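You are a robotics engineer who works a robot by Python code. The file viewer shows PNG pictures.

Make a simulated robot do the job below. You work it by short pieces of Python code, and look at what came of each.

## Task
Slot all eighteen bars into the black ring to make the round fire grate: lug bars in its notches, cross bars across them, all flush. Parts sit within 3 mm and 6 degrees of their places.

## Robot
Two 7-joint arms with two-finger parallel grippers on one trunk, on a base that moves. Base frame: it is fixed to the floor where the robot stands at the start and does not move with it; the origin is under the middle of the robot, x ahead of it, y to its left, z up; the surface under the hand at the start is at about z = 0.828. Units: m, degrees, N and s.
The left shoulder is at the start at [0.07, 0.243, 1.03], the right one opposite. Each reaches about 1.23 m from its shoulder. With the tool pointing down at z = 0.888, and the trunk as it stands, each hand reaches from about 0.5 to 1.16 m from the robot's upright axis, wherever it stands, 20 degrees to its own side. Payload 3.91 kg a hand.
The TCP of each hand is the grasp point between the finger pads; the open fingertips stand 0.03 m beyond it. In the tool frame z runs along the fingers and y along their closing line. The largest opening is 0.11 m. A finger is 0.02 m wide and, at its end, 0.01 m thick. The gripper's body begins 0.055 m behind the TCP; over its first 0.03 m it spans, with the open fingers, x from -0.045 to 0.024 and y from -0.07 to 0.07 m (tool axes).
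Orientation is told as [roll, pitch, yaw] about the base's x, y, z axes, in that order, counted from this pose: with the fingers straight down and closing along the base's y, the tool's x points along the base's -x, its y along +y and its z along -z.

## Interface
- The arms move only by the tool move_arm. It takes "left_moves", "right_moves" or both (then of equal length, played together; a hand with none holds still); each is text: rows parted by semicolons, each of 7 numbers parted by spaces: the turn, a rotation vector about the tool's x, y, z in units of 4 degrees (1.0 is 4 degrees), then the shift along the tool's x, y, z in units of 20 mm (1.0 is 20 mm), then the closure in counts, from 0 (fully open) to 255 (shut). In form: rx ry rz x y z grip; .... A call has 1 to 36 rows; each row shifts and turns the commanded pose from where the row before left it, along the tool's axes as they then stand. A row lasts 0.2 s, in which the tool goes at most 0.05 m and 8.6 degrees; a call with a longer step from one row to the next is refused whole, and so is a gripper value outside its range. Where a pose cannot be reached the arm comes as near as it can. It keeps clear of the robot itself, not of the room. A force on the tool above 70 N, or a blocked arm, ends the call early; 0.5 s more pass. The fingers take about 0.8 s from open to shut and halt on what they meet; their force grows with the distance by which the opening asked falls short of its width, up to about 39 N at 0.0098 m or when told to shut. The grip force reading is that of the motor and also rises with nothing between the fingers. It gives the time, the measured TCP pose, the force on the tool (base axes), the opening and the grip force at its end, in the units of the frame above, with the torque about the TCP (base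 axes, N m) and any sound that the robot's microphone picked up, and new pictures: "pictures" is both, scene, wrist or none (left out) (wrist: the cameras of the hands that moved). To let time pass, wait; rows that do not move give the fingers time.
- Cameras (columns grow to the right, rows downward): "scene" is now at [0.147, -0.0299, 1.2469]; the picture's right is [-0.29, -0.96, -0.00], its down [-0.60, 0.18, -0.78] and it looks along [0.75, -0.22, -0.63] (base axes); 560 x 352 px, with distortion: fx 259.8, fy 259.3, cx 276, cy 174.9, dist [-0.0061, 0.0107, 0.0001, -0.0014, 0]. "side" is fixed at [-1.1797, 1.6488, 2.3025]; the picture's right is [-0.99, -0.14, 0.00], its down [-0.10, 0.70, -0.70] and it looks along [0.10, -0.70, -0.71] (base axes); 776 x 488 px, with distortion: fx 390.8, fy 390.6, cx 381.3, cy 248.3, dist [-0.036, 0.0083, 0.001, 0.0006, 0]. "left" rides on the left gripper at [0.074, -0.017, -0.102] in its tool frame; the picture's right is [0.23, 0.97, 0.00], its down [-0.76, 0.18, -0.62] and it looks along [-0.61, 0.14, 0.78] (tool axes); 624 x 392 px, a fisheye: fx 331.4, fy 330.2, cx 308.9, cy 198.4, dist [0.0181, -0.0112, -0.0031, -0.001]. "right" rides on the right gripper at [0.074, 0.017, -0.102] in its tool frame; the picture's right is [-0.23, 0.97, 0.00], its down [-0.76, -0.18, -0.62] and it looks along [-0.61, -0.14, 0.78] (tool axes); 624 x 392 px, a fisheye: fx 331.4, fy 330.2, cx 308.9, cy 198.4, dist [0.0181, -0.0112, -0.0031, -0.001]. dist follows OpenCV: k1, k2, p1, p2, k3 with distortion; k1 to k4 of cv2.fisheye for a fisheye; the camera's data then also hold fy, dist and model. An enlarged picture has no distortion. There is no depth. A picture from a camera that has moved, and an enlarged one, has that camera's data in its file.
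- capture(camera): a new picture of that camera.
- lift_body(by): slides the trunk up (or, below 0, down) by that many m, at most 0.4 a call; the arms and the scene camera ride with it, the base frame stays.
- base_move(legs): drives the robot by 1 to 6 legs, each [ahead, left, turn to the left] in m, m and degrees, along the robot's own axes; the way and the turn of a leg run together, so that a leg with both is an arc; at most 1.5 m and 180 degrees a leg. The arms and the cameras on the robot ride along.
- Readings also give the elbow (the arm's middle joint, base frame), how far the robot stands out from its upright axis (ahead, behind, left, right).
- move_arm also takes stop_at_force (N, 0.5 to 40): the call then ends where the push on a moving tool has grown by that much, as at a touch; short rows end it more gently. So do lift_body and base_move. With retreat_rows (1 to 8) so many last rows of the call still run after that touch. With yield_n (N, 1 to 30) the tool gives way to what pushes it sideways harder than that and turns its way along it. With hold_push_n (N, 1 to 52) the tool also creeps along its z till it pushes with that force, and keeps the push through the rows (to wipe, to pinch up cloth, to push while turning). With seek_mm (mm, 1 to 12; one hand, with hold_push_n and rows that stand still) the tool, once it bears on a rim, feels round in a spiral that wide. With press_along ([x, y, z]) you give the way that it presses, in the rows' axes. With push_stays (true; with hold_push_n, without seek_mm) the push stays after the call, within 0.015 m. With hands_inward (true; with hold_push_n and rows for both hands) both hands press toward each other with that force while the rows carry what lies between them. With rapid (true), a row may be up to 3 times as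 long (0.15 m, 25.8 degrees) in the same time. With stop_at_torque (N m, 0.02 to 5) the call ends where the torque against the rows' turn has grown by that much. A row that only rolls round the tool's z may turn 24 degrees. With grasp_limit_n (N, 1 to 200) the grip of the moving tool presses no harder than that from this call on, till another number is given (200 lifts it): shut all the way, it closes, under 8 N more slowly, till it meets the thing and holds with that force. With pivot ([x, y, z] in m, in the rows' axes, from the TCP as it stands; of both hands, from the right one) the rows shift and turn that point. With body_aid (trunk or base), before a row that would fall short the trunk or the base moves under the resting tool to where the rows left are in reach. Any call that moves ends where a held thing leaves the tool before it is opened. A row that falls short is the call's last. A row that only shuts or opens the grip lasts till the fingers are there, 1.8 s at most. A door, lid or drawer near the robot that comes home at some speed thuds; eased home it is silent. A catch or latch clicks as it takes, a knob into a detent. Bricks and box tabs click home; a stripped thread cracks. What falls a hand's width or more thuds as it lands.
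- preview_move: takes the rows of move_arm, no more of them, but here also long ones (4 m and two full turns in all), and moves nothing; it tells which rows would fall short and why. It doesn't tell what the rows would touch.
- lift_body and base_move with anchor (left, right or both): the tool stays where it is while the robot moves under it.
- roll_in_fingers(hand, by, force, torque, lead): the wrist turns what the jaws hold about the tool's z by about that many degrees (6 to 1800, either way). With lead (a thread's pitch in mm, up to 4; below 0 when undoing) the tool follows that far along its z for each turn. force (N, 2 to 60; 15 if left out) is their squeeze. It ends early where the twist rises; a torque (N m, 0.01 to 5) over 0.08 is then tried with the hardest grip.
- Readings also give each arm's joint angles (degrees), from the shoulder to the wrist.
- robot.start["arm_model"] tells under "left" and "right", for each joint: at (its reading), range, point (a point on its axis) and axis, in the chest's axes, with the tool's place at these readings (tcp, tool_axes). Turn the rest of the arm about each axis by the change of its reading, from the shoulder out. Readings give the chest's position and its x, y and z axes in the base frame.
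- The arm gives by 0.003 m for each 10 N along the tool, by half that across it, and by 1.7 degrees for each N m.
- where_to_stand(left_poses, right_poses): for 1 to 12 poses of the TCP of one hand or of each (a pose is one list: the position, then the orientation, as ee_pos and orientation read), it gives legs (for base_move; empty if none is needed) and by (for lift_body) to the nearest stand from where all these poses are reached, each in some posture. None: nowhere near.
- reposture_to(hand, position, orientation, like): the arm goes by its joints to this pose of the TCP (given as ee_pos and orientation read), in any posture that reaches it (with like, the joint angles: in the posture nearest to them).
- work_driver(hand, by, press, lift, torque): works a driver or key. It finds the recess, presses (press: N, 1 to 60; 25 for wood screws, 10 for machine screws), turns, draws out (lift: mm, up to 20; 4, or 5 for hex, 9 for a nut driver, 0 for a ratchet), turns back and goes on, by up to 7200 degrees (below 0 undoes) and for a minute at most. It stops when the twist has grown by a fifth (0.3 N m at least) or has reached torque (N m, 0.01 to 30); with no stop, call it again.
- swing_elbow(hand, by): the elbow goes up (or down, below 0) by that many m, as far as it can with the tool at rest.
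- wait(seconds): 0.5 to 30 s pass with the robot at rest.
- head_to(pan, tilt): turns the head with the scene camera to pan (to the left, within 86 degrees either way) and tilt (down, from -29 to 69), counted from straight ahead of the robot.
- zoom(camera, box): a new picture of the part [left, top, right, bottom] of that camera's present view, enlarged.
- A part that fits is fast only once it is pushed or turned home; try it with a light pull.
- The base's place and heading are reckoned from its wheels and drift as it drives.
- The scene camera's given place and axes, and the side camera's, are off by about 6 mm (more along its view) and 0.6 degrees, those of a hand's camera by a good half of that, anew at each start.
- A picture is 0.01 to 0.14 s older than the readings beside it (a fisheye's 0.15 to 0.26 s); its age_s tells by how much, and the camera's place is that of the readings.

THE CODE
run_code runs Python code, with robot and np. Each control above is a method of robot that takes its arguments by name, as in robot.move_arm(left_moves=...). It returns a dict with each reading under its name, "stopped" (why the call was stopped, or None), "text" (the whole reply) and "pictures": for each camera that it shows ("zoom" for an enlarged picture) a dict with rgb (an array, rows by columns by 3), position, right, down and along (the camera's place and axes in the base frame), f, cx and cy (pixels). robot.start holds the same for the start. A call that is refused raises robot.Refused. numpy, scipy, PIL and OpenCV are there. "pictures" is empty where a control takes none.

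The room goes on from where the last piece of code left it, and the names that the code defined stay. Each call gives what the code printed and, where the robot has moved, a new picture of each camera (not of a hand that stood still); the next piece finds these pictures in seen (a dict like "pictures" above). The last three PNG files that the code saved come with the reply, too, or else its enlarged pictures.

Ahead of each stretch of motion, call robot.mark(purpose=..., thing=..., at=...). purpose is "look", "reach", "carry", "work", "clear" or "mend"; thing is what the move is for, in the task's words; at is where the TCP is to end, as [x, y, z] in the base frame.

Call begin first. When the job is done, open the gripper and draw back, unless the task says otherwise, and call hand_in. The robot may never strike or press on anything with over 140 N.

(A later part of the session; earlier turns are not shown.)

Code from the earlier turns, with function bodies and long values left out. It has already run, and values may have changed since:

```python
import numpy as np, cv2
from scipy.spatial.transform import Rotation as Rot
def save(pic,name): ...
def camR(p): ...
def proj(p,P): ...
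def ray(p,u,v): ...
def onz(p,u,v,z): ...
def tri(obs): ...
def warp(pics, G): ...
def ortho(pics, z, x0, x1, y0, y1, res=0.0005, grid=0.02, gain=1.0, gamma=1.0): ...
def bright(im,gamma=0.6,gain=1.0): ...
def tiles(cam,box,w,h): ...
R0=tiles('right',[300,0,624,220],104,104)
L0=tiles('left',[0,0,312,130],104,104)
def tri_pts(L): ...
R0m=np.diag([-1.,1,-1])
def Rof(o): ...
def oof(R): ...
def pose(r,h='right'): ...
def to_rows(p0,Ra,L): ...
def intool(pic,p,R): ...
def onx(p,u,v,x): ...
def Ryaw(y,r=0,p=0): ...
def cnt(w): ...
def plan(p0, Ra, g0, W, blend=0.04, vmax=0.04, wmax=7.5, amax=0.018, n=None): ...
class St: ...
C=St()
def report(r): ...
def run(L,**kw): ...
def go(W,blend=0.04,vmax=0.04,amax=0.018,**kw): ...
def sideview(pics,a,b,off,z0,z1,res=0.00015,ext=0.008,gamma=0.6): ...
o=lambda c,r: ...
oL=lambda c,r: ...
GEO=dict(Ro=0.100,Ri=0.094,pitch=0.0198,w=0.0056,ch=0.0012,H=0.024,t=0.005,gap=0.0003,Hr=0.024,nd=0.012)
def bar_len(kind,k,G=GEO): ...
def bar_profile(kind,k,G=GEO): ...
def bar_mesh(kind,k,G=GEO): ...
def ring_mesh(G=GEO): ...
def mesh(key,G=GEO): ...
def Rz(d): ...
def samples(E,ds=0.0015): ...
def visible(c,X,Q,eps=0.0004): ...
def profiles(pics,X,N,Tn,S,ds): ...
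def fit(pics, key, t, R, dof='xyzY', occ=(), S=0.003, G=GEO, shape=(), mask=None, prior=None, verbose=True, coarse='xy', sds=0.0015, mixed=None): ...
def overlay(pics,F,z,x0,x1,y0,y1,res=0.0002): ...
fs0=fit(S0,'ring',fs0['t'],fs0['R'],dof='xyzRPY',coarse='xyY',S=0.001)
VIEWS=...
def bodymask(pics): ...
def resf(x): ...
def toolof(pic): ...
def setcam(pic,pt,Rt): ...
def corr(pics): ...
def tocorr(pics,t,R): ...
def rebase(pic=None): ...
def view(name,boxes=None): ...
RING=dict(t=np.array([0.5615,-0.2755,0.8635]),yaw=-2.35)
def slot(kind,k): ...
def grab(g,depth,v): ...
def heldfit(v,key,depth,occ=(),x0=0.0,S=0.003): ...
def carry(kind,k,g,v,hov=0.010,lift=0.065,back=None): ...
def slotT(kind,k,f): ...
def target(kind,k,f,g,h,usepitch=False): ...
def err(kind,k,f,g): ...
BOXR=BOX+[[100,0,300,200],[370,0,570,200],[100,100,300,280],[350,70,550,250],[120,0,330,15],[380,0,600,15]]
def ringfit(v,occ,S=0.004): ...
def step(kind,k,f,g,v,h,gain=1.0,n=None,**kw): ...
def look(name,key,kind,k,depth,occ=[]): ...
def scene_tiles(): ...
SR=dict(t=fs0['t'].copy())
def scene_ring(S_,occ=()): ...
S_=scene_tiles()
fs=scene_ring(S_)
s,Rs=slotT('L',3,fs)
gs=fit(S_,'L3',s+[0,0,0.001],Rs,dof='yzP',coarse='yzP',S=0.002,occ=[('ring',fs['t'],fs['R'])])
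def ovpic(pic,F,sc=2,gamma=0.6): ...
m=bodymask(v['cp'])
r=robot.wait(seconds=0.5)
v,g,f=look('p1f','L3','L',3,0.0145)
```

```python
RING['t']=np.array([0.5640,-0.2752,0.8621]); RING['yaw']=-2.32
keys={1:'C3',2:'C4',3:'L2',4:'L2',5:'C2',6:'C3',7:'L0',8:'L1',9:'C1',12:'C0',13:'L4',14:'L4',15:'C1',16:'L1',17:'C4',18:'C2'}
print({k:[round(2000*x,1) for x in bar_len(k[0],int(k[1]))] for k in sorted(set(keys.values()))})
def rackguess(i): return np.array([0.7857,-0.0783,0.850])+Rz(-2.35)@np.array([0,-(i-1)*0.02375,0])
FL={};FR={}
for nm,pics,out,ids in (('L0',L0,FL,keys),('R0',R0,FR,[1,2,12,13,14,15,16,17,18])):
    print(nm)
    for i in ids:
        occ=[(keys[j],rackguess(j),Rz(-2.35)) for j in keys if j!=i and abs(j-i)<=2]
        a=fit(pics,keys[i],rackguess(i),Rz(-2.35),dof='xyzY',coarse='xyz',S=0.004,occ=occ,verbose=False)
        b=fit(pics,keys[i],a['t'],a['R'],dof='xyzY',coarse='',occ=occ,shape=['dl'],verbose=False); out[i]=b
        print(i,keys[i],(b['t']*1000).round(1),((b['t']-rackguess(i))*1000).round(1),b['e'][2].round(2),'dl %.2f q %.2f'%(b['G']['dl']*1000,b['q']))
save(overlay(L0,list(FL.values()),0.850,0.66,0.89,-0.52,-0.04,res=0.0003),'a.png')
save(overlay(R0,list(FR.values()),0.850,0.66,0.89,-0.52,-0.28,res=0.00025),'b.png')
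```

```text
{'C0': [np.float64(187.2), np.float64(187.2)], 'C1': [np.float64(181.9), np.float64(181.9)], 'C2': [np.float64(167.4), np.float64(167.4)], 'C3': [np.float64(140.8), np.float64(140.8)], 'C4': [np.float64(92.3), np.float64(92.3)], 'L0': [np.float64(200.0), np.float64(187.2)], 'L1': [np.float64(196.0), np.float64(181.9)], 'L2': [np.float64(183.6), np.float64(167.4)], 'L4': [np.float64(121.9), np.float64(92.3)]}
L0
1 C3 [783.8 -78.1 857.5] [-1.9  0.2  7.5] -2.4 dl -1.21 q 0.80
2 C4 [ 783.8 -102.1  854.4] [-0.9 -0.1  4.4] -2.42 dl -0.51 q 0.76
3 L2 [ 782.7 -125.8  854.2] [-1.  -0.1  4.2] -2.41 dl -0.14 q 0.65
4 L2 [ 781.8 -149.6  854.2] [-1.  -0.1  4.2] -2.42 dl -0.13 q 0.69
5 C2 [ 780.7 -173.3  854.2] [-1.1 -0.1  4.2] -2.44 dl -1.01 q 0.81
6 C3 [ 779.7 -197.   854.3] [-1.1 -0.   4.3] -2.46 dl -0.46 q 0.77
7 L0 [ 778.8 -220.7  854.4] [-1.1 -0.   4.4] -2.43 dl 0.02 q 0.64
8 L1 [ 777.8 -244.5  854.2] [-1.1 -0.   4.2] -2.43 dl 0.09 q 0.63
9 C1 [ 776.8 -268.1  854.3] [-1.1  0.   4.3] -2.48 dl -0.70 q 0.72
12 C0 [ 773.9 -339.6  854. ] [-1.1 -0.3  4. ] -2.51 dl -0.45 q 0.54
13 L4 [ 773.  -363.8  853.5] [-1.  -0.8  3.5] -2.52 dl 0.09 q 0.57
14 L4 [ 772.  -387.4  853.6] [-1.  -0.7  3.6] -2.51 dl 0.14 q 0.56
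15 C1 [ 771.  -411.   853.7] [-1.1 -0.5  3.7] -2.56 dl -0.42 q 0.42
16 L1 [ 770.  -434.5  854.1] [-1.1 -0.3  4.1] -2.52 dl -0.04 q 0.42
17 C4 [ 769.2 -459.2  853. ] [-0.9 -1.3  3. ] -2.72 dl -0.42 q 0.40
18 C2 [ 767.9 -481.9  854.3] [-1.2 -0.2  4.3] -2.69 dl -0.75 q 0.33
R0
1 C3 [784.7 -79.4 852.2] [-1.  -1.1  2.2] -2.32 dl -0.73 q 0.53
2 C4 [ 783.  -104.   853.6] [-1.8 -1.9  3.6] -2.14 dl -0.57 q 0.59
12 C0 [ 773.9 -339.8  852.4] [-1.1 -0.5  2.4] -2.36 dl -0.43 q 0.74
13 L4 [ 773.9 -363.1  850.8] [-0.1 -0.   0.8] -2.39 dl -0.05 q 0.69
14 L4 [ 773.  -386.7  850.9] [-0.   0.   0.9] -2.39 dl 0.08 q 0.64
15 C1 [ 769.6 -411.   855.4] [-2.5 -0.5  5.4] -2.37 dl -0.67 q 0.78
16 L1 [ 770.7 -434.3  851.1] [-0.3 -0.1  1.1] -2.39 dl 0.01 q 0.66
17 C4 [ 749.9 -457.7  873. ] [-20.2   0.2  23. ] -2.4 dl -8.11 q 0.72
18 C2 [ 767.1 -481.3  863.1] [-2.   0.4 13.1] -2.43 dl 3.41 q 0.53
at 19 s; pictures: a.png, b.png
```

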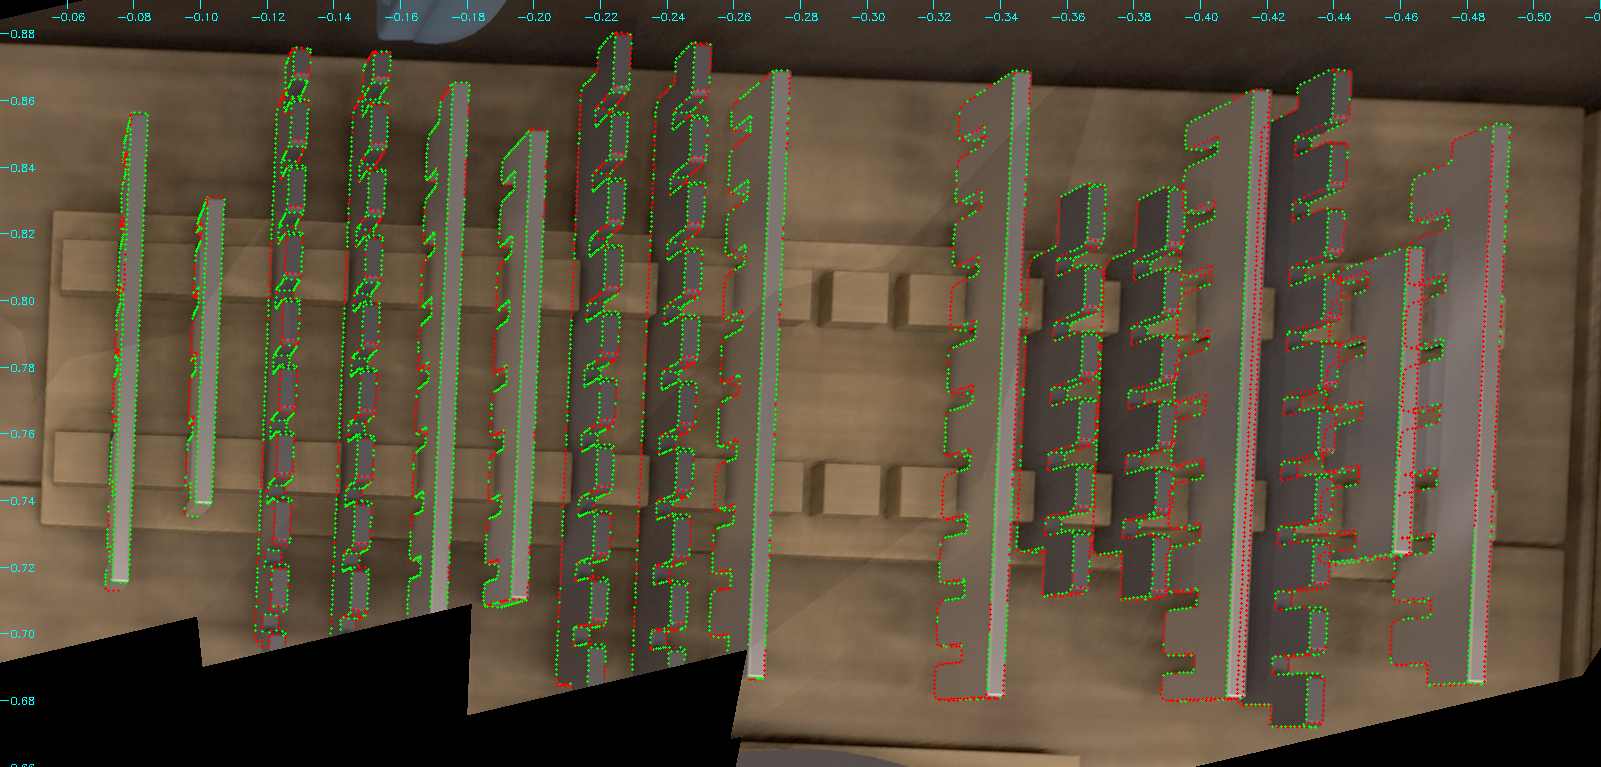

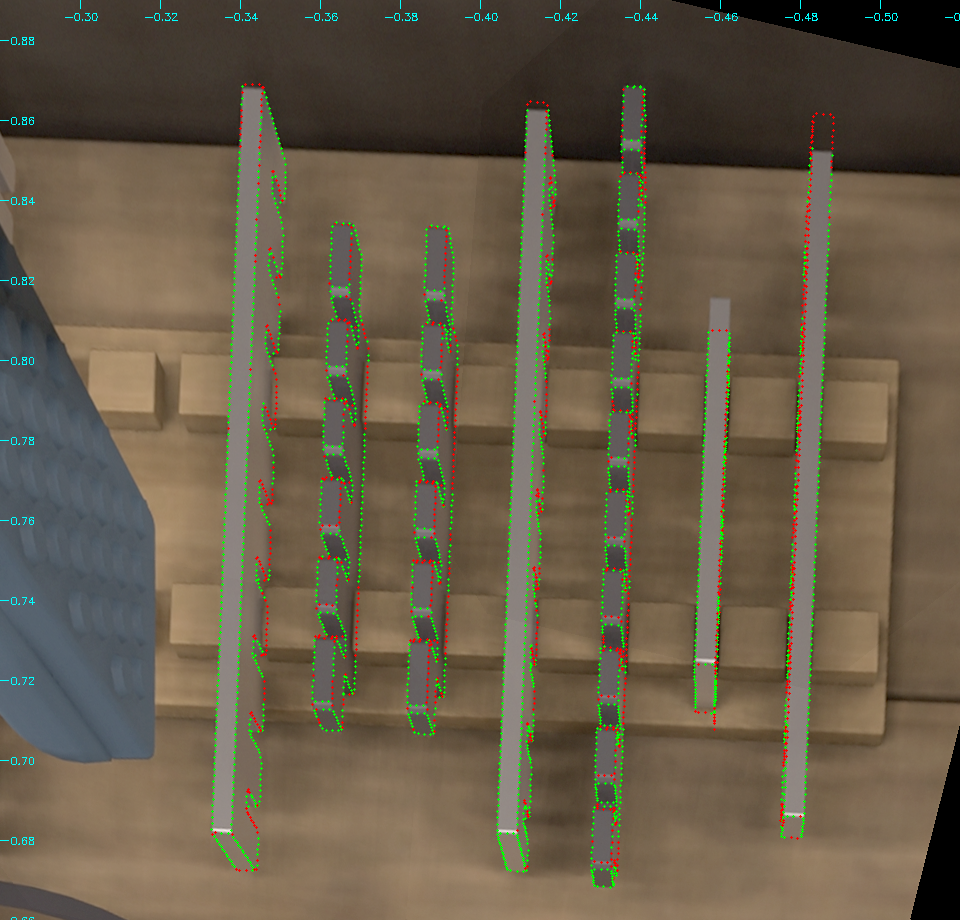

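```python
GC=dict(GEO,dl=-0.00045)
_mesh0=mesh
def mesh(key,G=GEO):
    if key[0]=='C' and 'dl' not in G: G=dict(G,dl=-0.00045)
    return ring_mesh(G) if key=='ring' else bar_mesh(key[0],int(key[1]),G)
RACK=dict(t=np.array([0.7715,-0.3672,0.8526]),yaw=-2.35)
def rackpos(i): return RACK['t']+Rz(RACK['yaw'])@np.array([0,-(i-13)*0.02372,0])
inrack=set(keys); placed={('L',3):'L3'}
def still(L,n=2): return L+[L[-1]]*n
def checked(L):
    pv=robot.preview_move(right_moves=to_rows(C.p,C.R,L))['text']; assert pv=='every row is in reach',pv
def name_of(key): return 'lug bar' if key[0]=='L' else 'cross bar'
def release(g_open,thing):
    rebase(); robot.mark(purpose='clear',thing=thing,at=(C.p+[0,0,0.03]).round(4).tolist())
    return run([(C.p.copy(),C.R.copy(),g_open)],pictures='none')
def to_rack(i,zc=0.925,hov=0.010):
    rebase(); T=rackpos(i)+[0,0,0.03+hov]; Rt=Ryaw(RACK['yaw']); go_=cnt(0.0135)
    robot.mark(purpose='reach',thing=name_of(keys[i]),at=(rackpos(i)+[0,0,0.018]).round(4).tolist())
    W=[(np.r_[C.p[:2],zc],C.R,C.g),(np.r_[T[:2],zc],Rt,go_),(T,Rt,go_)]
    L=still(plan(C.p,C.R,C.g,W,blend=[0.02,0.018],vmax=0.038,amax=0.014)); checked(L)
    r=run(L,pictures='none'); print(len(L),r['right_joint angles']); return r
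BOXP=[[250,0,400,150],[240,110,400,270],[230,0,430,20],[150,0,300,150],[350,0,500,150]]
def look_rack(i):
    v=view('rack%d'%i,BOXP); m=bodymask(v['cp']); key=keys[i]
    occ=[(keys[j],rackpos(j),Rz(RACK['yaw'])) for j in inrack if j!=i and abs(j-i)<=1]
    dof='xyzY' if key[0]=='L' else 'xyY'
    g=fit(v['cp'],key,rackpos(i),Rz(RACK['yaw']),dof=dof,coarse=dof[:-1],S=0.004,mask=m,occ=occ,verbose=False)
    g=fit(v['cp'],key,g['t'],g['R'],dof=dof,coarse='xyY',S=0.001,mask=m,occ=occ); v['bar']=g
    print('  vs rack model',((g['t']-rackpos(i))*1000).round(2),' bar - tool',((g['t']-v['tool'][0])*1000).round(2))
    return v,g
r=release(234,'lug bar')
r=to_rack(3)
v,g=look_rack(3)
save(overlay(v['cp'],[g],0.8526,0.67,0.89,-0.19,-0.07),'a.png')
z=robot.zoom(camera='scene',box=[280,135,374,200])['pictures']['zoom']; save(bright(z),'b.png')
```

```text
t 19.6 stop None pos [ 0.6215 -0.2775  0.8765] ori [0.2, -0.1, -92.2] meas-cmd [-1.4  0.1 -1.2] [-0.28 -0.08 -0.01] F [0.0, -0.5, 0.0] T [-0.04, -0.01, 0.02] open 0.0089 gf 0.0 {'left_mean force': [0.14, -0.21, 0.14], 'right_mean force': [0.29, -0.06, 0.88]}
t 24.2 stop None pos [ 0.7793 -0.1302  0.8916] ori [-0.3, 0.0, -2.7] meas-cmd [-1.9 -0.  -1. ] [-0.3   0.01 -0.35] F [0.1, 0.3, 1.3] T [-0.02, -0.02, 0.0] open 0.0133 gf 0.1 {'left_mean force': [-0.14, -0.05, -0.21], 'right_mean force': [0.2, 0.17, -0.31]}
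19 [-63.2, 145.1, 60.6, 102.3, -71.3, 73.2, -118.2]
cam-tool - cmd [-0.23 -0.55 -0.37] [-0.39  0.16 -0.43]
L2 t [ 782.59 -129.49  852.24] rpy [ 0.    0.   -2.49] moved [ 0.08 -0.01 -0.12] n 431 inl 0.75 med 0.069 {} sd {'x': 0.02, 'y': 0.01, 'z': 0.06, 'Y': 0.01}
  vs rack model [ 1.37  0.71 -0.36]  bar - tool [  1.6    1.26 -39.99]
at 24 s; pictures: scene, right, side, a.png, b.png
```

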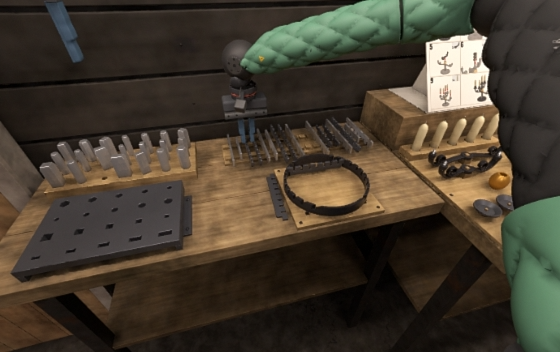

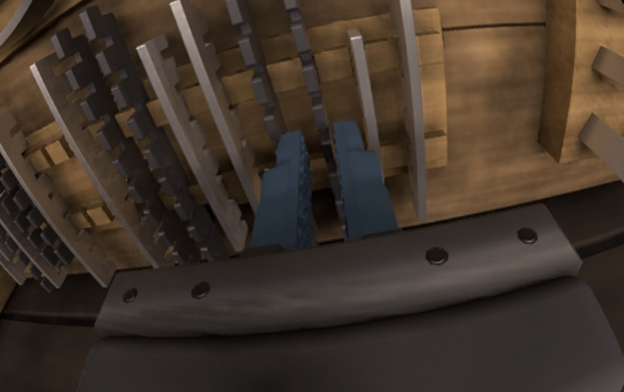

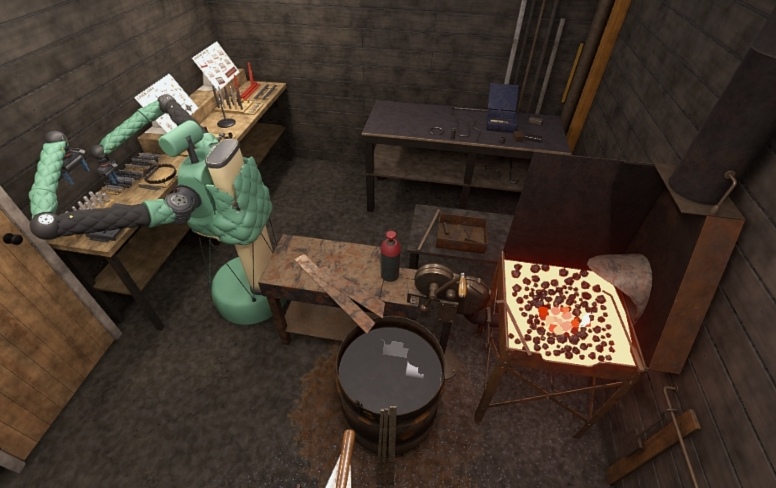

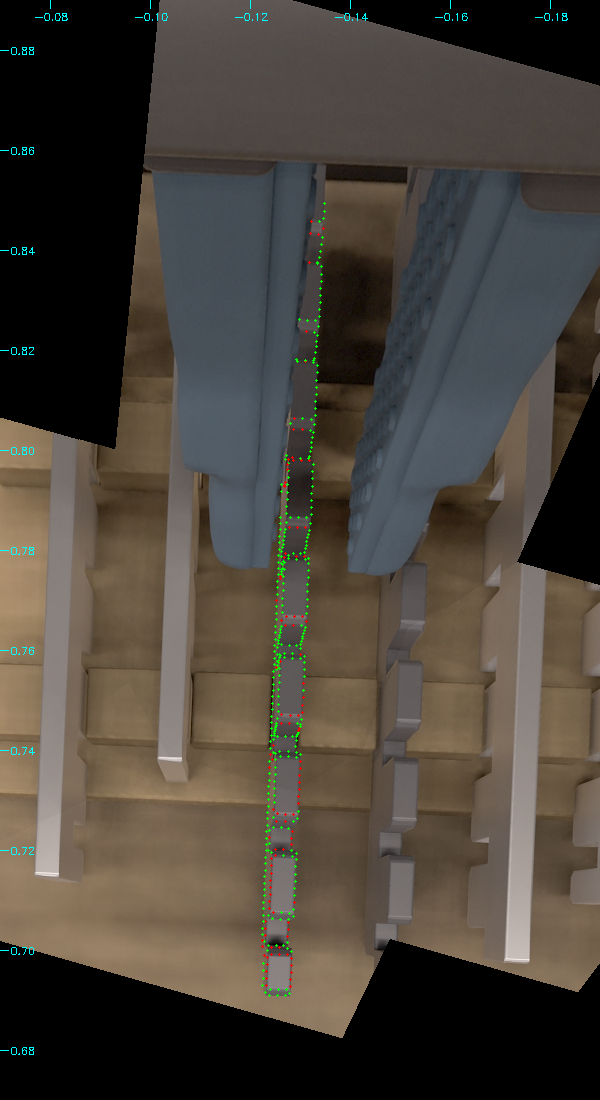

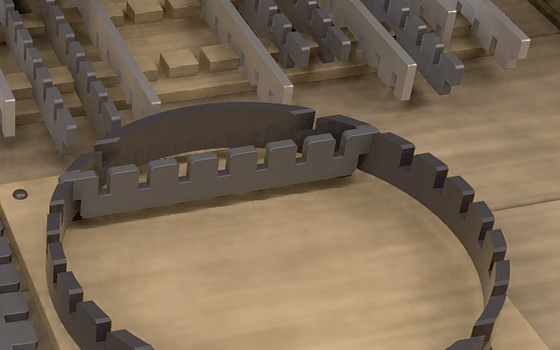

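```python
def grab(g,depth,v,i=None):
    C.p,C.R=v['tool'][0].copy(),v['tool'][1].copy()
    Rt=Ryaw(g['e'][2]); T=g['t']+[0,0,0.03-depth]; dz=C.p[2]-T[2]
    fr=[0.15,0.45,0.78,0.95,1.0] if dz>0.02 else [0.2,0.6,0.9,1.0]
    L=[(np.r_[T[:2],C.p[2]-dz*a],Rt,C.g) for a in fr]
    L.append((T,Rt,255))
    r=run(L,pictures='none'); assert r['stopped'] is None and 0.003<r['right_opening']<0.0062
    if i: inrack.discard(i)
    return r
def carry(kind,k,depth,hov=0.008,lift=0.055,x0=0.0):
    rebase(); s,yaw=slot(kind,k); Rt=Ryaw(yaw); tt=np.array([x0,0,0.03-depth])
    T=s+[0,0,GEO['H']+hov]-Rt@tt; zc=max(C.p[2]+lift,T[2]+0.024)
    robot.mark(purpose='carry',thing=name_of(kind),at=(T-[0,0,GEO['H']+hov]).round(4).tolist())
    W=[(np.r_[C.p[:2],zc],C.R,255),(np.r_[T[:2],zc],Rt,255),(T,Rt,255)]
    L=still(plan(C.p,C.R,255,W,blend=[0.025,0.016],vmax=0.036,amax=0.013)); checked(L)
    r=run(L,pictures='none'); print(len(L),r['right_joint angles']); return r
def placed_occ(f=None):
    f=f or dict(t=RING['t'],R=Rz(RING['yaw']))
    return [(key,)+slotT(kd,k,f) for (kd,k),key in placed.items()]
def look(name,key,kind,k,depth):
    v=view(name,BOXR); g=heldfit(v,key,depth); f=ringfit(v,[(key,g['t'],g['R'])]+placed_occ()); v['err']=err(kind,k,f,g); return v,g,f
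r=grab(g,0.015,v,3)
r=carry('L',2,0.015)
v,g,f=look('p2','L2','L',2,0.015)
save(overlay(v['cp'],[f,g],0.862,0.44,0.70,-0.40,-0.15,res=0.0003),'a.png')
```

```text
t 25.8 stop None pos [ 0.7805 -0.1285  0.8684] ori [0.0, -0.4, -2.2] meas-cmd [-2.1  1.   1.2] [-0.02 -0.4   0.29] F [-0.6, 1.1, 0.3] T [0.03, 0.01, 0.0] open 0.0049 gf 38.8 {}
t 30.3 stop None pos [ 0.6036 -0.2776  0.9096] ori [0.0, 0.3, -92.1] meas-cmd [-0.  -0.8  0.9] [ 0.3  -0.01  0.22] F [0.5, 0.8, -1.2] T [-0.06, -0.03, 0.01] open 0.0049 gf 38.8 {'left_mean force': [0.0, 0.18, 0.15], 'right_mean force': [0.13, 0.21, -1.04]}
19 [-44.7, 124.6, 45.6, 127.1, -73.3, 71.9, -28.4]
cam-tool - cmd [ 1.5  -0.84 -0.25] [0.51 0.23 0.01]
L2 t [ 605.17 -277.26  892.83] rpy [ -0.24   0.54 -92.3 ] moved [0.   0.03 0.16] n 308 inl 0.71 med 0.041 {} sd {'x': 0.02, 'y': 0.02, 'z': 0.08, 'R': 0.02, 'P': 0.15, 'Y': 0.02}
  in tool [ 0.25  0.11 15.6 ] [0.02 0.04 0.01]
ring t [ 564.33 -273.61  861.82] rpy [ 0.01  0.2  -2.33] moved [-0.  0. -0.] n 1382 inl 0.88 med 0.047 {} sd {'x': 0.01, 'y': 0.01, 'z': 0.01, 'R': 0.01, 'P': 0.01, 'Y': 0.01}
  bar vs slot: along 1.98 across 1.21 up 31.16  rpy [-0.04  0.53  0.03]
at 30 s; pictures: scene, right, side, a.png
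```

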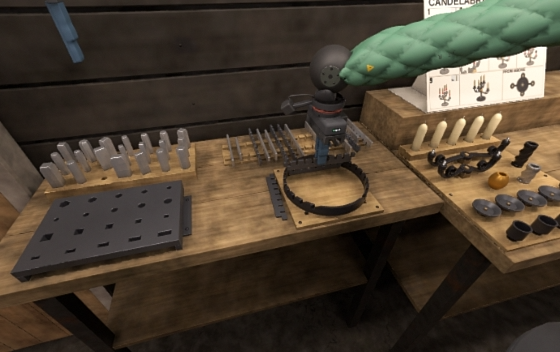

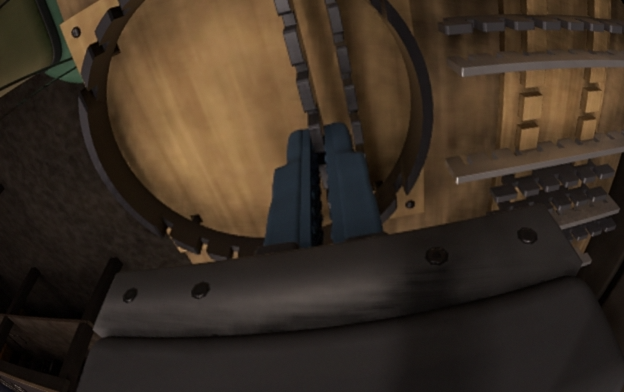

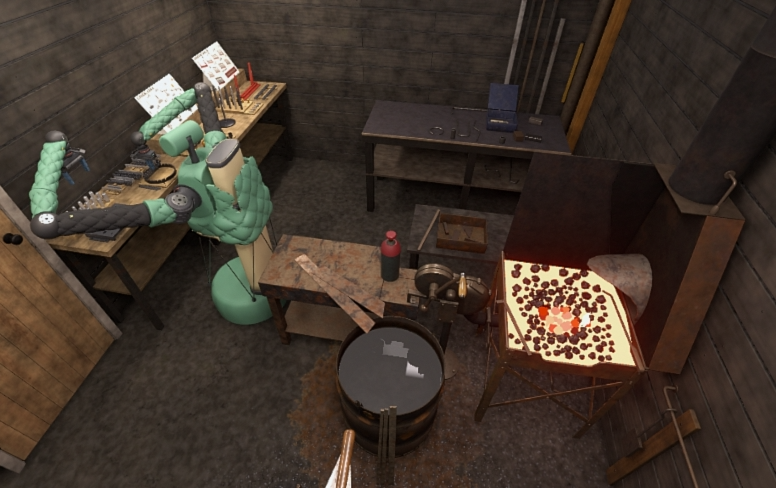

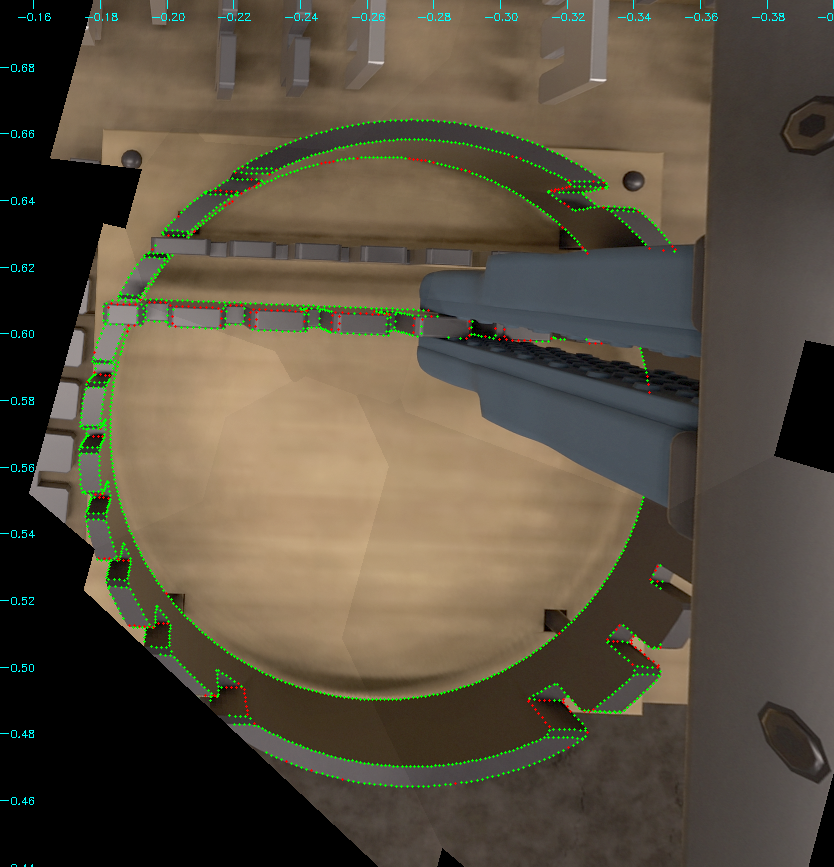

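```python
def step(kind,k,f,g,v,h,gain=1.0,n=None,settle=2,off=(0,0),**kw):
    C.p,C.R=v['tool'][0].copy(),v['tool'][1].copy()
    T,Rt=target(kind,k,f,g,h); T=T+slotT(kind,k,f)[1]@np.r_[off,0]; d=T-C.p; T=C.p+d*[gain,gain,1]
    Rt=Rot.from_rotvec(gain*Rot.from_matrix(Rt@C.R.T).as_rotvec()).as_matrix()@C.R
    print('cmd delta',((T-C.p)*1000).round(2),np.degrees(Rot.from_matrix(Rt@C.R.T).as_rotvec()).round(2))
    n=n or max(2,int(np.ceil(abs(d[2])/0.004)))
    L=[(np.r_[T[:2],C.p[2]+d[2]*(i+1)/n],Rt,255) for i in range(n)]
    r=run(still(L,settle),pictures='none',**kw); print(r['right_joint angles']); return r
r=step('L',2,f,g,v,GEO['H']+0.001)
v,g,f=look('p2b','L2','L',2,0.015)
save(bright(v['pics'][2]),'b.png')
```

```text
cmd delta [-1.16  2.16 -6.57] [-0.49 -0.04 -0.02]
t 31.2 stop None pos [ 0.6025 -0.2765  0.9013] ori [-0.3, -0.1, -92.2] meas-cmd [-1.5 -1.  -0.6] [-0.1   0.11  0.13] F [-0.3, -0.6, -0.7] T [-0.01, 0.0, -0.01] open 0.0049 gf 39.1 {'left_mean force': [0.14, -0.16, 0.08], 'right_mean force': [0.09, 0.14, -1.44]}
[-45.1, 125.1, 45.2, 127.3, -73.8, 71.5, -27.9]
cam-tool - cmd [-0.16 -1.42 -0.31] [-0.05  0.13 -0.03]
L2 t [ 603.82 -276.7   885.77] rpy [ -0.3    0.17 -92.36] moved [ 0. -0. -0.] n 304 inl 0.73 med 0.038 {} sd {'x': 0.02, 'y': 0.02, 'z': 0.09, 'R': 0.02, 'P': 0.16, 'Y': 0.02}
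  in tool [ 0.22  0.11 15.79] [0.02 0.22 0.  ]
ring t [ 563.43 -275.88  861.25] rpy [-0.05  0.08 -2.41] moved [ 0. -0. -0.] n 1293 inl 0.88 med 0.042 {} sd {'x': 0.01, 'y': 0.01, 'z': 0.01, 'R': 0.01, 'P': 0.01, 'Y': 0.01}
  bar vs slot: along -0.86 across 0.71 up 24.58  rpy [-0.22  0.22  0.05]
at 31 s; pictures: scene, right, side, b.png
```

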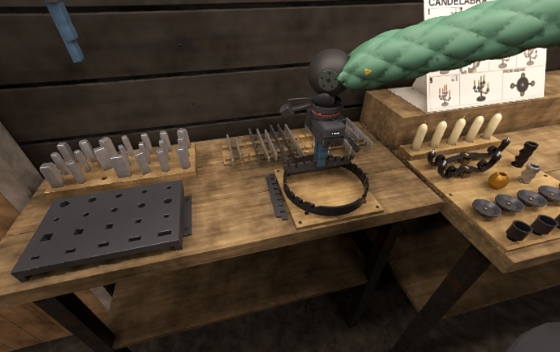

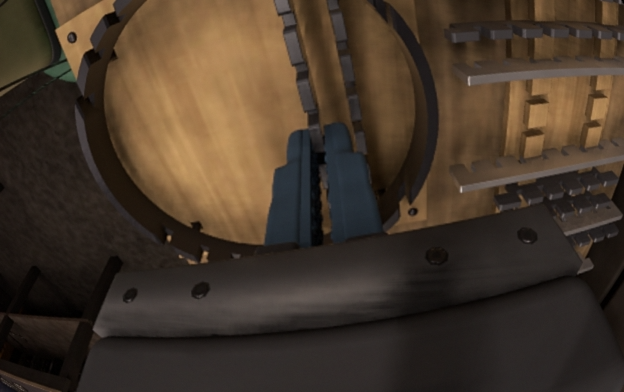

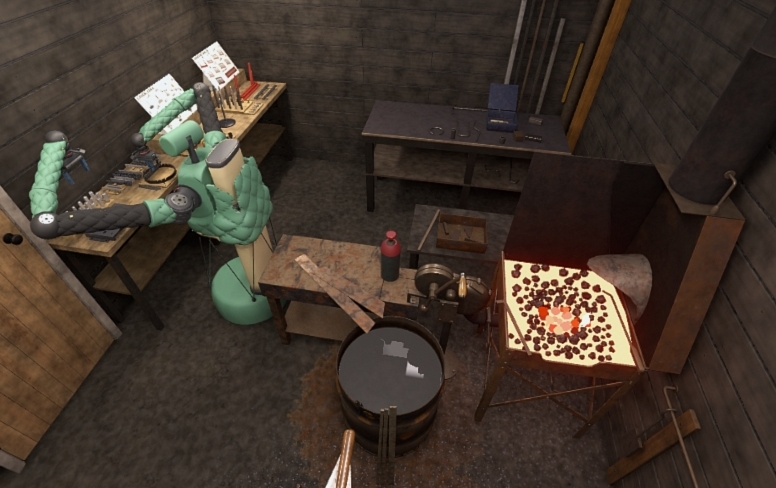

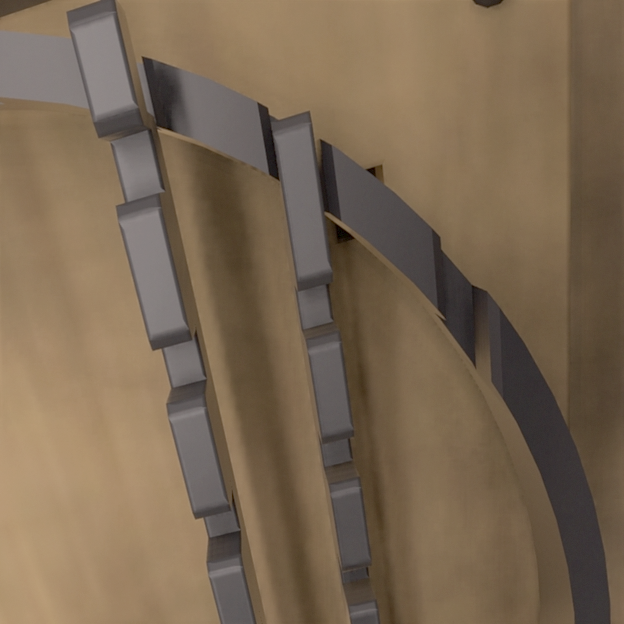

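```python
r=step('L',2,f,g,v,-0.001,gain=0.7,stop_at_force=12)
v,g,f=look('p2c','L2','L',2,0.015)
save(bright(v['pics'][2]),'b.png')
```

```text
cmd delta [ -0.6   -0.59 -25.57] [-0.01 -0.17 -0.04]
t 33.2 stop None pos [ 0.6021 -0.277   0.8781] ori [0.2, -0.4, -92.2] meas-cmd [-1.1  0.5  2.1] [-0.36 -0.34  0.2 ] F [0.1, 0.6, 4.5] T [-0.24, 0.02, 0.03] open 0.0049 gf 39.1 {'left_mean force': [0.24, -0.34, 0.03], 'right_mean force': [0.15, 0.04, 3.73]}
[-46.5, 125.4, 43.7, 127.8, -76.5, 69.3, -26.8]
cam-tool - cmd [1.45 1.2  1.22] [-0.08 -0.28  0.16]
L2 t [ 604.8  -276.08  861.48] rpy [  0.15  -0.11 -92.25] moved [-0.    0.    0.04] n 344 inl 0.69 med 0.050 {} sd {'x': 0.02, 'y': 0.02, 'z': 0.07, 'R': 0.02, 'P': 0.14, 'Y': 0.02}
  in tool [ 0.25  0.12 15.73] [ 0.02  0.01 -0.01]
ring t [ 565.53 -274.72  861.28] rpy [ 0.01  0.13 -2.28] moved [ 0. -0. -0.] n 848 inl 0.91 med 0.034 {} sd {'x': 0.01, 'y': 0.01, 'z': 0.01, 'R': 0.02, 'P': 0.01, 'Y': 0.01}
  bar vs slot: along -0.21 across -0.35 up 0.30  rpy [ 0.28 -0.11  0.02]
at 33 s; pictures: scene, right, side, b.png
```

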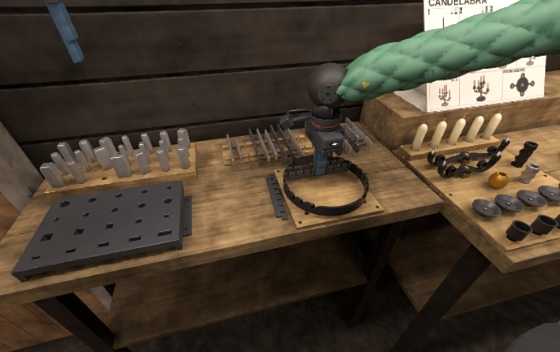

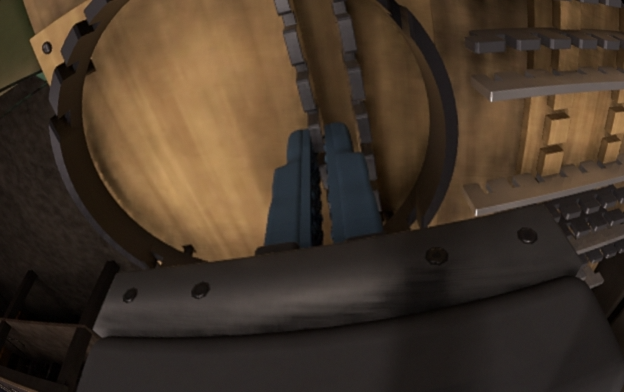

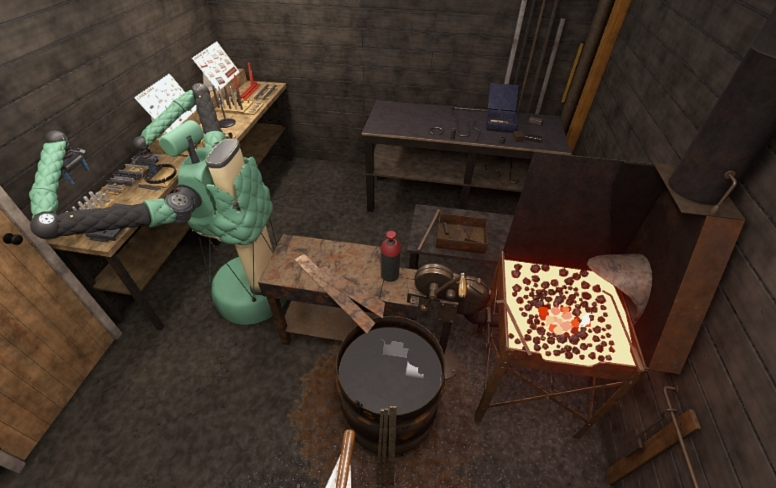

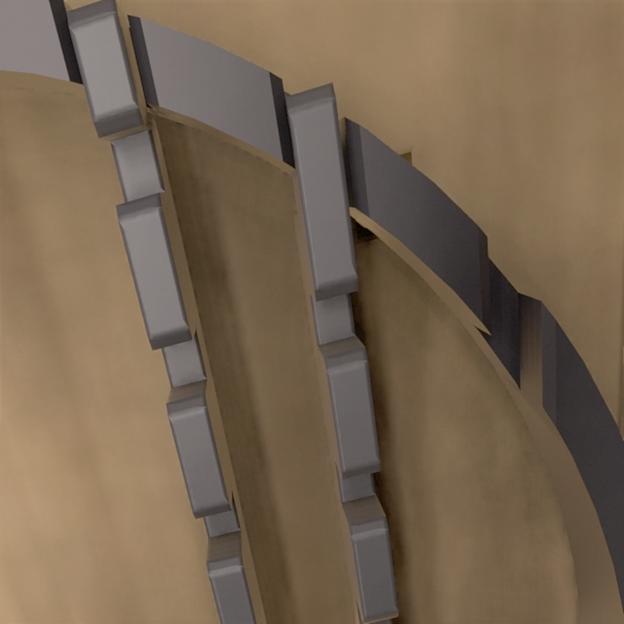

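```python
placed[('L',2)]='L2'
RING['t']=np.array([0.5643,-0.2749,0.8616])
def fetch(i,kind,k,depth,gopen=234,prev='lug bar',hov=0.005):
    if gopen: release(gopen,prev)
    to_rack(i); v,g=look_rack(i)
    assert g['q']>0.45 and np.abs(g['t']-rackpos(i)).max()<0.0035 and abs(g['e'][2]-RACK['yaw'])<0.8
    grab(g,depth,v,i); carry(kind,k,depth,hov=hov)
    return look('p%s%d'%(kind,k),keys[i],kind,k,depth)
v,g,f=fetch(8,'L',1,0.015)
save(overlay(v['cp'],[f,g],0.862,0.44,0.70,-0.40,-0.15,res=0.0003),'a.png')
```

```text
t 34.4 stop None pos [ 0.6023 -0.2772  0.8776] ori [0.1, -0.3, -92.2] meas-cmd [-2.3 -0.9  0.4] [-0.18  0.04  0.04] F [-0.5, -0.3, 0.6] T [-0.02, -0.05, 0.06] open 0.0096 gf 0.2 {'left_mean force': [0.42, 0.04, 0.05], 'right_mean force': [-0.39, -0.13, -0.12]}
t 38.3 stop None pos [ 0.7724 -0.2472  0.8931] ori [-0.3, -0.2, -2.4] meas-cmd [-4.   1.5  0.5] [-0.31 -0.19 -0.05] F [0.4, -0.6, -0.4] T [0.02, -0.01, 0.0] open 0.0136 gf 0.0 {'left_mean force': [0.23, -0.35, -0.24], 'right_mean force': [0.32, -0.15, 0.33]}
19 [-57.6, 136.4, 52.9, 104.8, -71.1, 72.0, -126.9]
cam-tool - cmd [-3.55  0.24  0.9 ] [-0.4   0.11 -0.1 ]
L1 t [ 776.01 -247.8   852.69] rpy [ 0.    0.   -2.34] moved [ 0. -0. -0.] n 465 inl 0.70 med 0.064 {} sd {'x': 0.03, 'y': 0.01, 'z': 0.06, 'Y': 0.01}
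  vs rack model [-0.35  0.9   0.09]  bar - tool [  3.2    0.65 -40.81]
t 40.2 stop None pos [ 0.7762 -0.2477  0.8687] ori [0.2, -0.2, -2.4] meas-cmd [0.2 0.1 1. ] [ 0.19 -0.21 -0.06] F [0.7, -1.2, 0.7] T [-0.03, -0.03, 0.0] open 0.0046 gf 38.9 {}
t 44.1 stop None pos [ 0.5825 -0.2757  0.9051] ori [0.3, 0.3, -92.1] meas-cmd [-1.6  0.  -0.1] [ 0.29 -0.31  0.22] F [-0.6, -1.0, -1.6] T [0.02, 0.0, -0.02] open 0.0046 gf 38.9 {'left_mean force': [-0.24, -0.05, 0.27], 'right_mean force': [-0.07, -0.01, -1.78]}
19 [-39.2, 126.8, 38.7, 129.9, -72.3, 67.3, -27.9]
cam-tool - cmd [-0.15 -0.16 -1.46] [ 0.43 -0.09  0.22]
L1 t [ 584.11 -275.22  888.2 ] rpy [ 6.000e-02  4.000e-02 -9.203e+01] moved [0.01 0.02 0.07] n 311 inl 0.72 med 0.048 {} sd {'x': 0.02, 'y': 0.02, 'z': 0.08, 'R': 0.02, 'P': 0.15, 'Y': 0.02}
  in tool [ 0.54  0.11 15.53] [-0.01 -0.39  0.07]
ring t [ 563.92 -275.26  861.98] rpy [-0.    0.02 -2.17] moved [-0. -0.  0.] n 1349 inl 0.88 med 0.042 {} sd {'x': 0.01, 'y': 0.01, 'z': 0.01, 'R': 0.01, 'P': 0.01, 'Y': 0.01}
  bar vs slot: along -0.80 across 0.34 up 26.24  rpy [0.08 0.04 0.14]
at 44 s; pictures: scene, right, side, a.png
```

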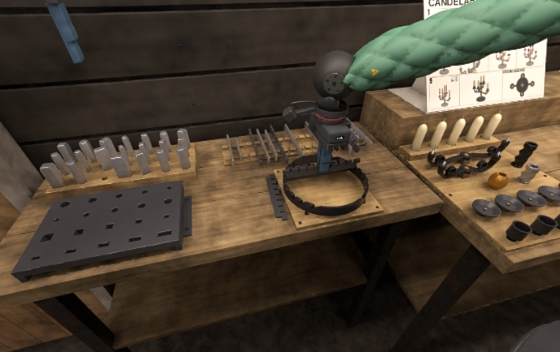

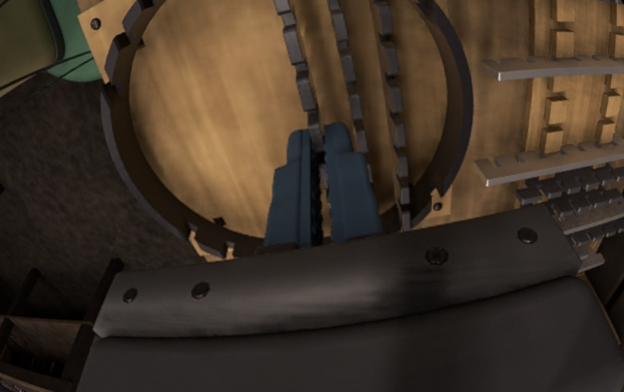

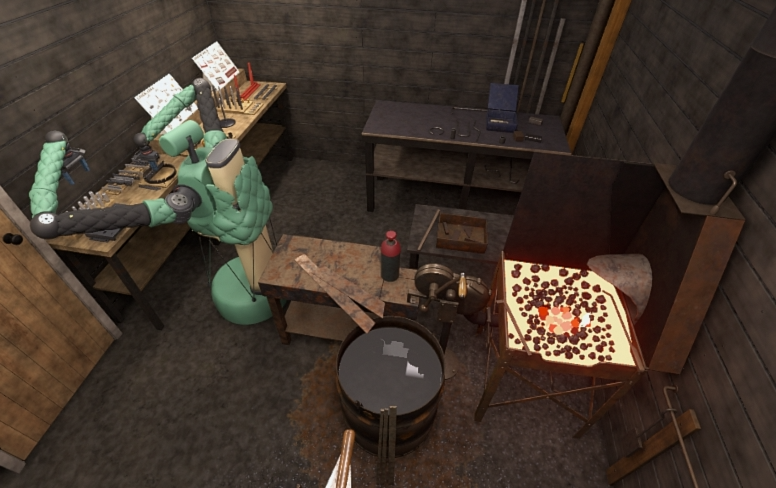

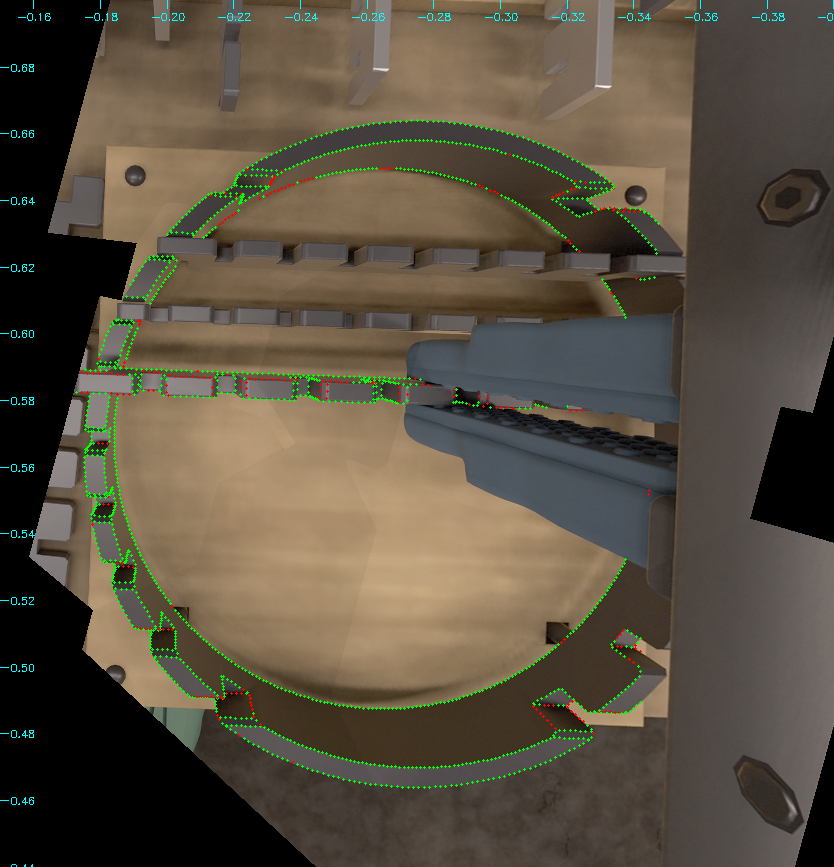

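```python
def target(kind,k,f,g,h,usepitch=0.6):
    s,Rs=slotT(kind,k,f); pit=Rot.from_matrix(R0m.T@g['Rt']).as_rotvec()[1]*usepitch
    Rbt=R0m@Rot.from_rotvec([0,pit,0]).as_matrix(); Rt=Rs@Rbt.T
    return s+Rs[:,2]*h-Rt@g['tt'],Rt
def seat(key,kind,k,depth,v,g,f):
    e=v['err'][0]
    if max(abs(e[0]),abs(e[1]))>1.3 and e[2]>26.0:
        step(kind,k,f,g,v,GEO['H']+0.001,gain=0.9); v,g,f=look('b',key,kind,k,depth); e=v['err'][0]
    assert max(abs(e[0]),abs(e[1]))<1.6
    r=step(kind,k,f,g,v,-0.001,gain=0.7,stop_at_force=12)
    v,g,f=look('c',key,kind,k,depth)
    if v['err'][0][2]<1.0: placed[(kind,k)]=key; print('SEATED',kind,k)
    return v,g,f
v,g,f=seat('L1','L',1,0.015,v,g,f)
save(bright(v['pics'][2]),'b.png')
```

```text
cmd delta [ -0.25  -0.52 -27.23] [-0.13  0.07 -0.05]
t 46.1 stop None pos [ 0.5827 -0.2766  0.8773] ori [0.1, 0.0, -92.0] meas-cmd [-1.  -0.2  0.8] [-0.3  -0.08  0.15] F [0.2, -0.4, 1.8] T [-0.21, 0.03, -0.03] open 0.0046 gf 39.2 {'left_mean force': [-0.01, 0.18, 0.09], 'right_mean force': [-0.52, 0.74, 0.79]}
[-41.0, 127.3, 37.2, 130.2, -74.8, 65.1, -26.9]
cam-tool - cmd [ 1.24 -0.22  0.84] [-0.13  0.13 -0.06]
L1 t [ 585.06 -276.03  861.65] rpy [ -0.12  -0.17 -92.28] moved [-0.    0.01  0.03] n 333 inl 0.70 med 0.049 {} sd {'x': 0.02, 'y': 0.02, 'z': 0.08, 'R': 0.02, 'P': 0.15, 'Y': 0.02}
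  in tool [ 0.54  0.12 15.68] [-0.   -0.33 -0.07]
ring t [ 564.96 -274.58  861.37] rpy [-0.04  0.18 -2.22] moved [-0.  0.  0.] n 1029 inl 0.90 med 0.033 {} sd {'x': 0.01, 'y': 0.01, 'z': 0.01, 'R': 0.02, 'P': 0.01, 'Y': 0.01}
  bar vs slot: along 0.67 across 0.32 up 0.35  rpy [ 0.06 -0.13 -0.05]
SEATED L 1
at 46 s; pictures: scene, right, side, b.png
```

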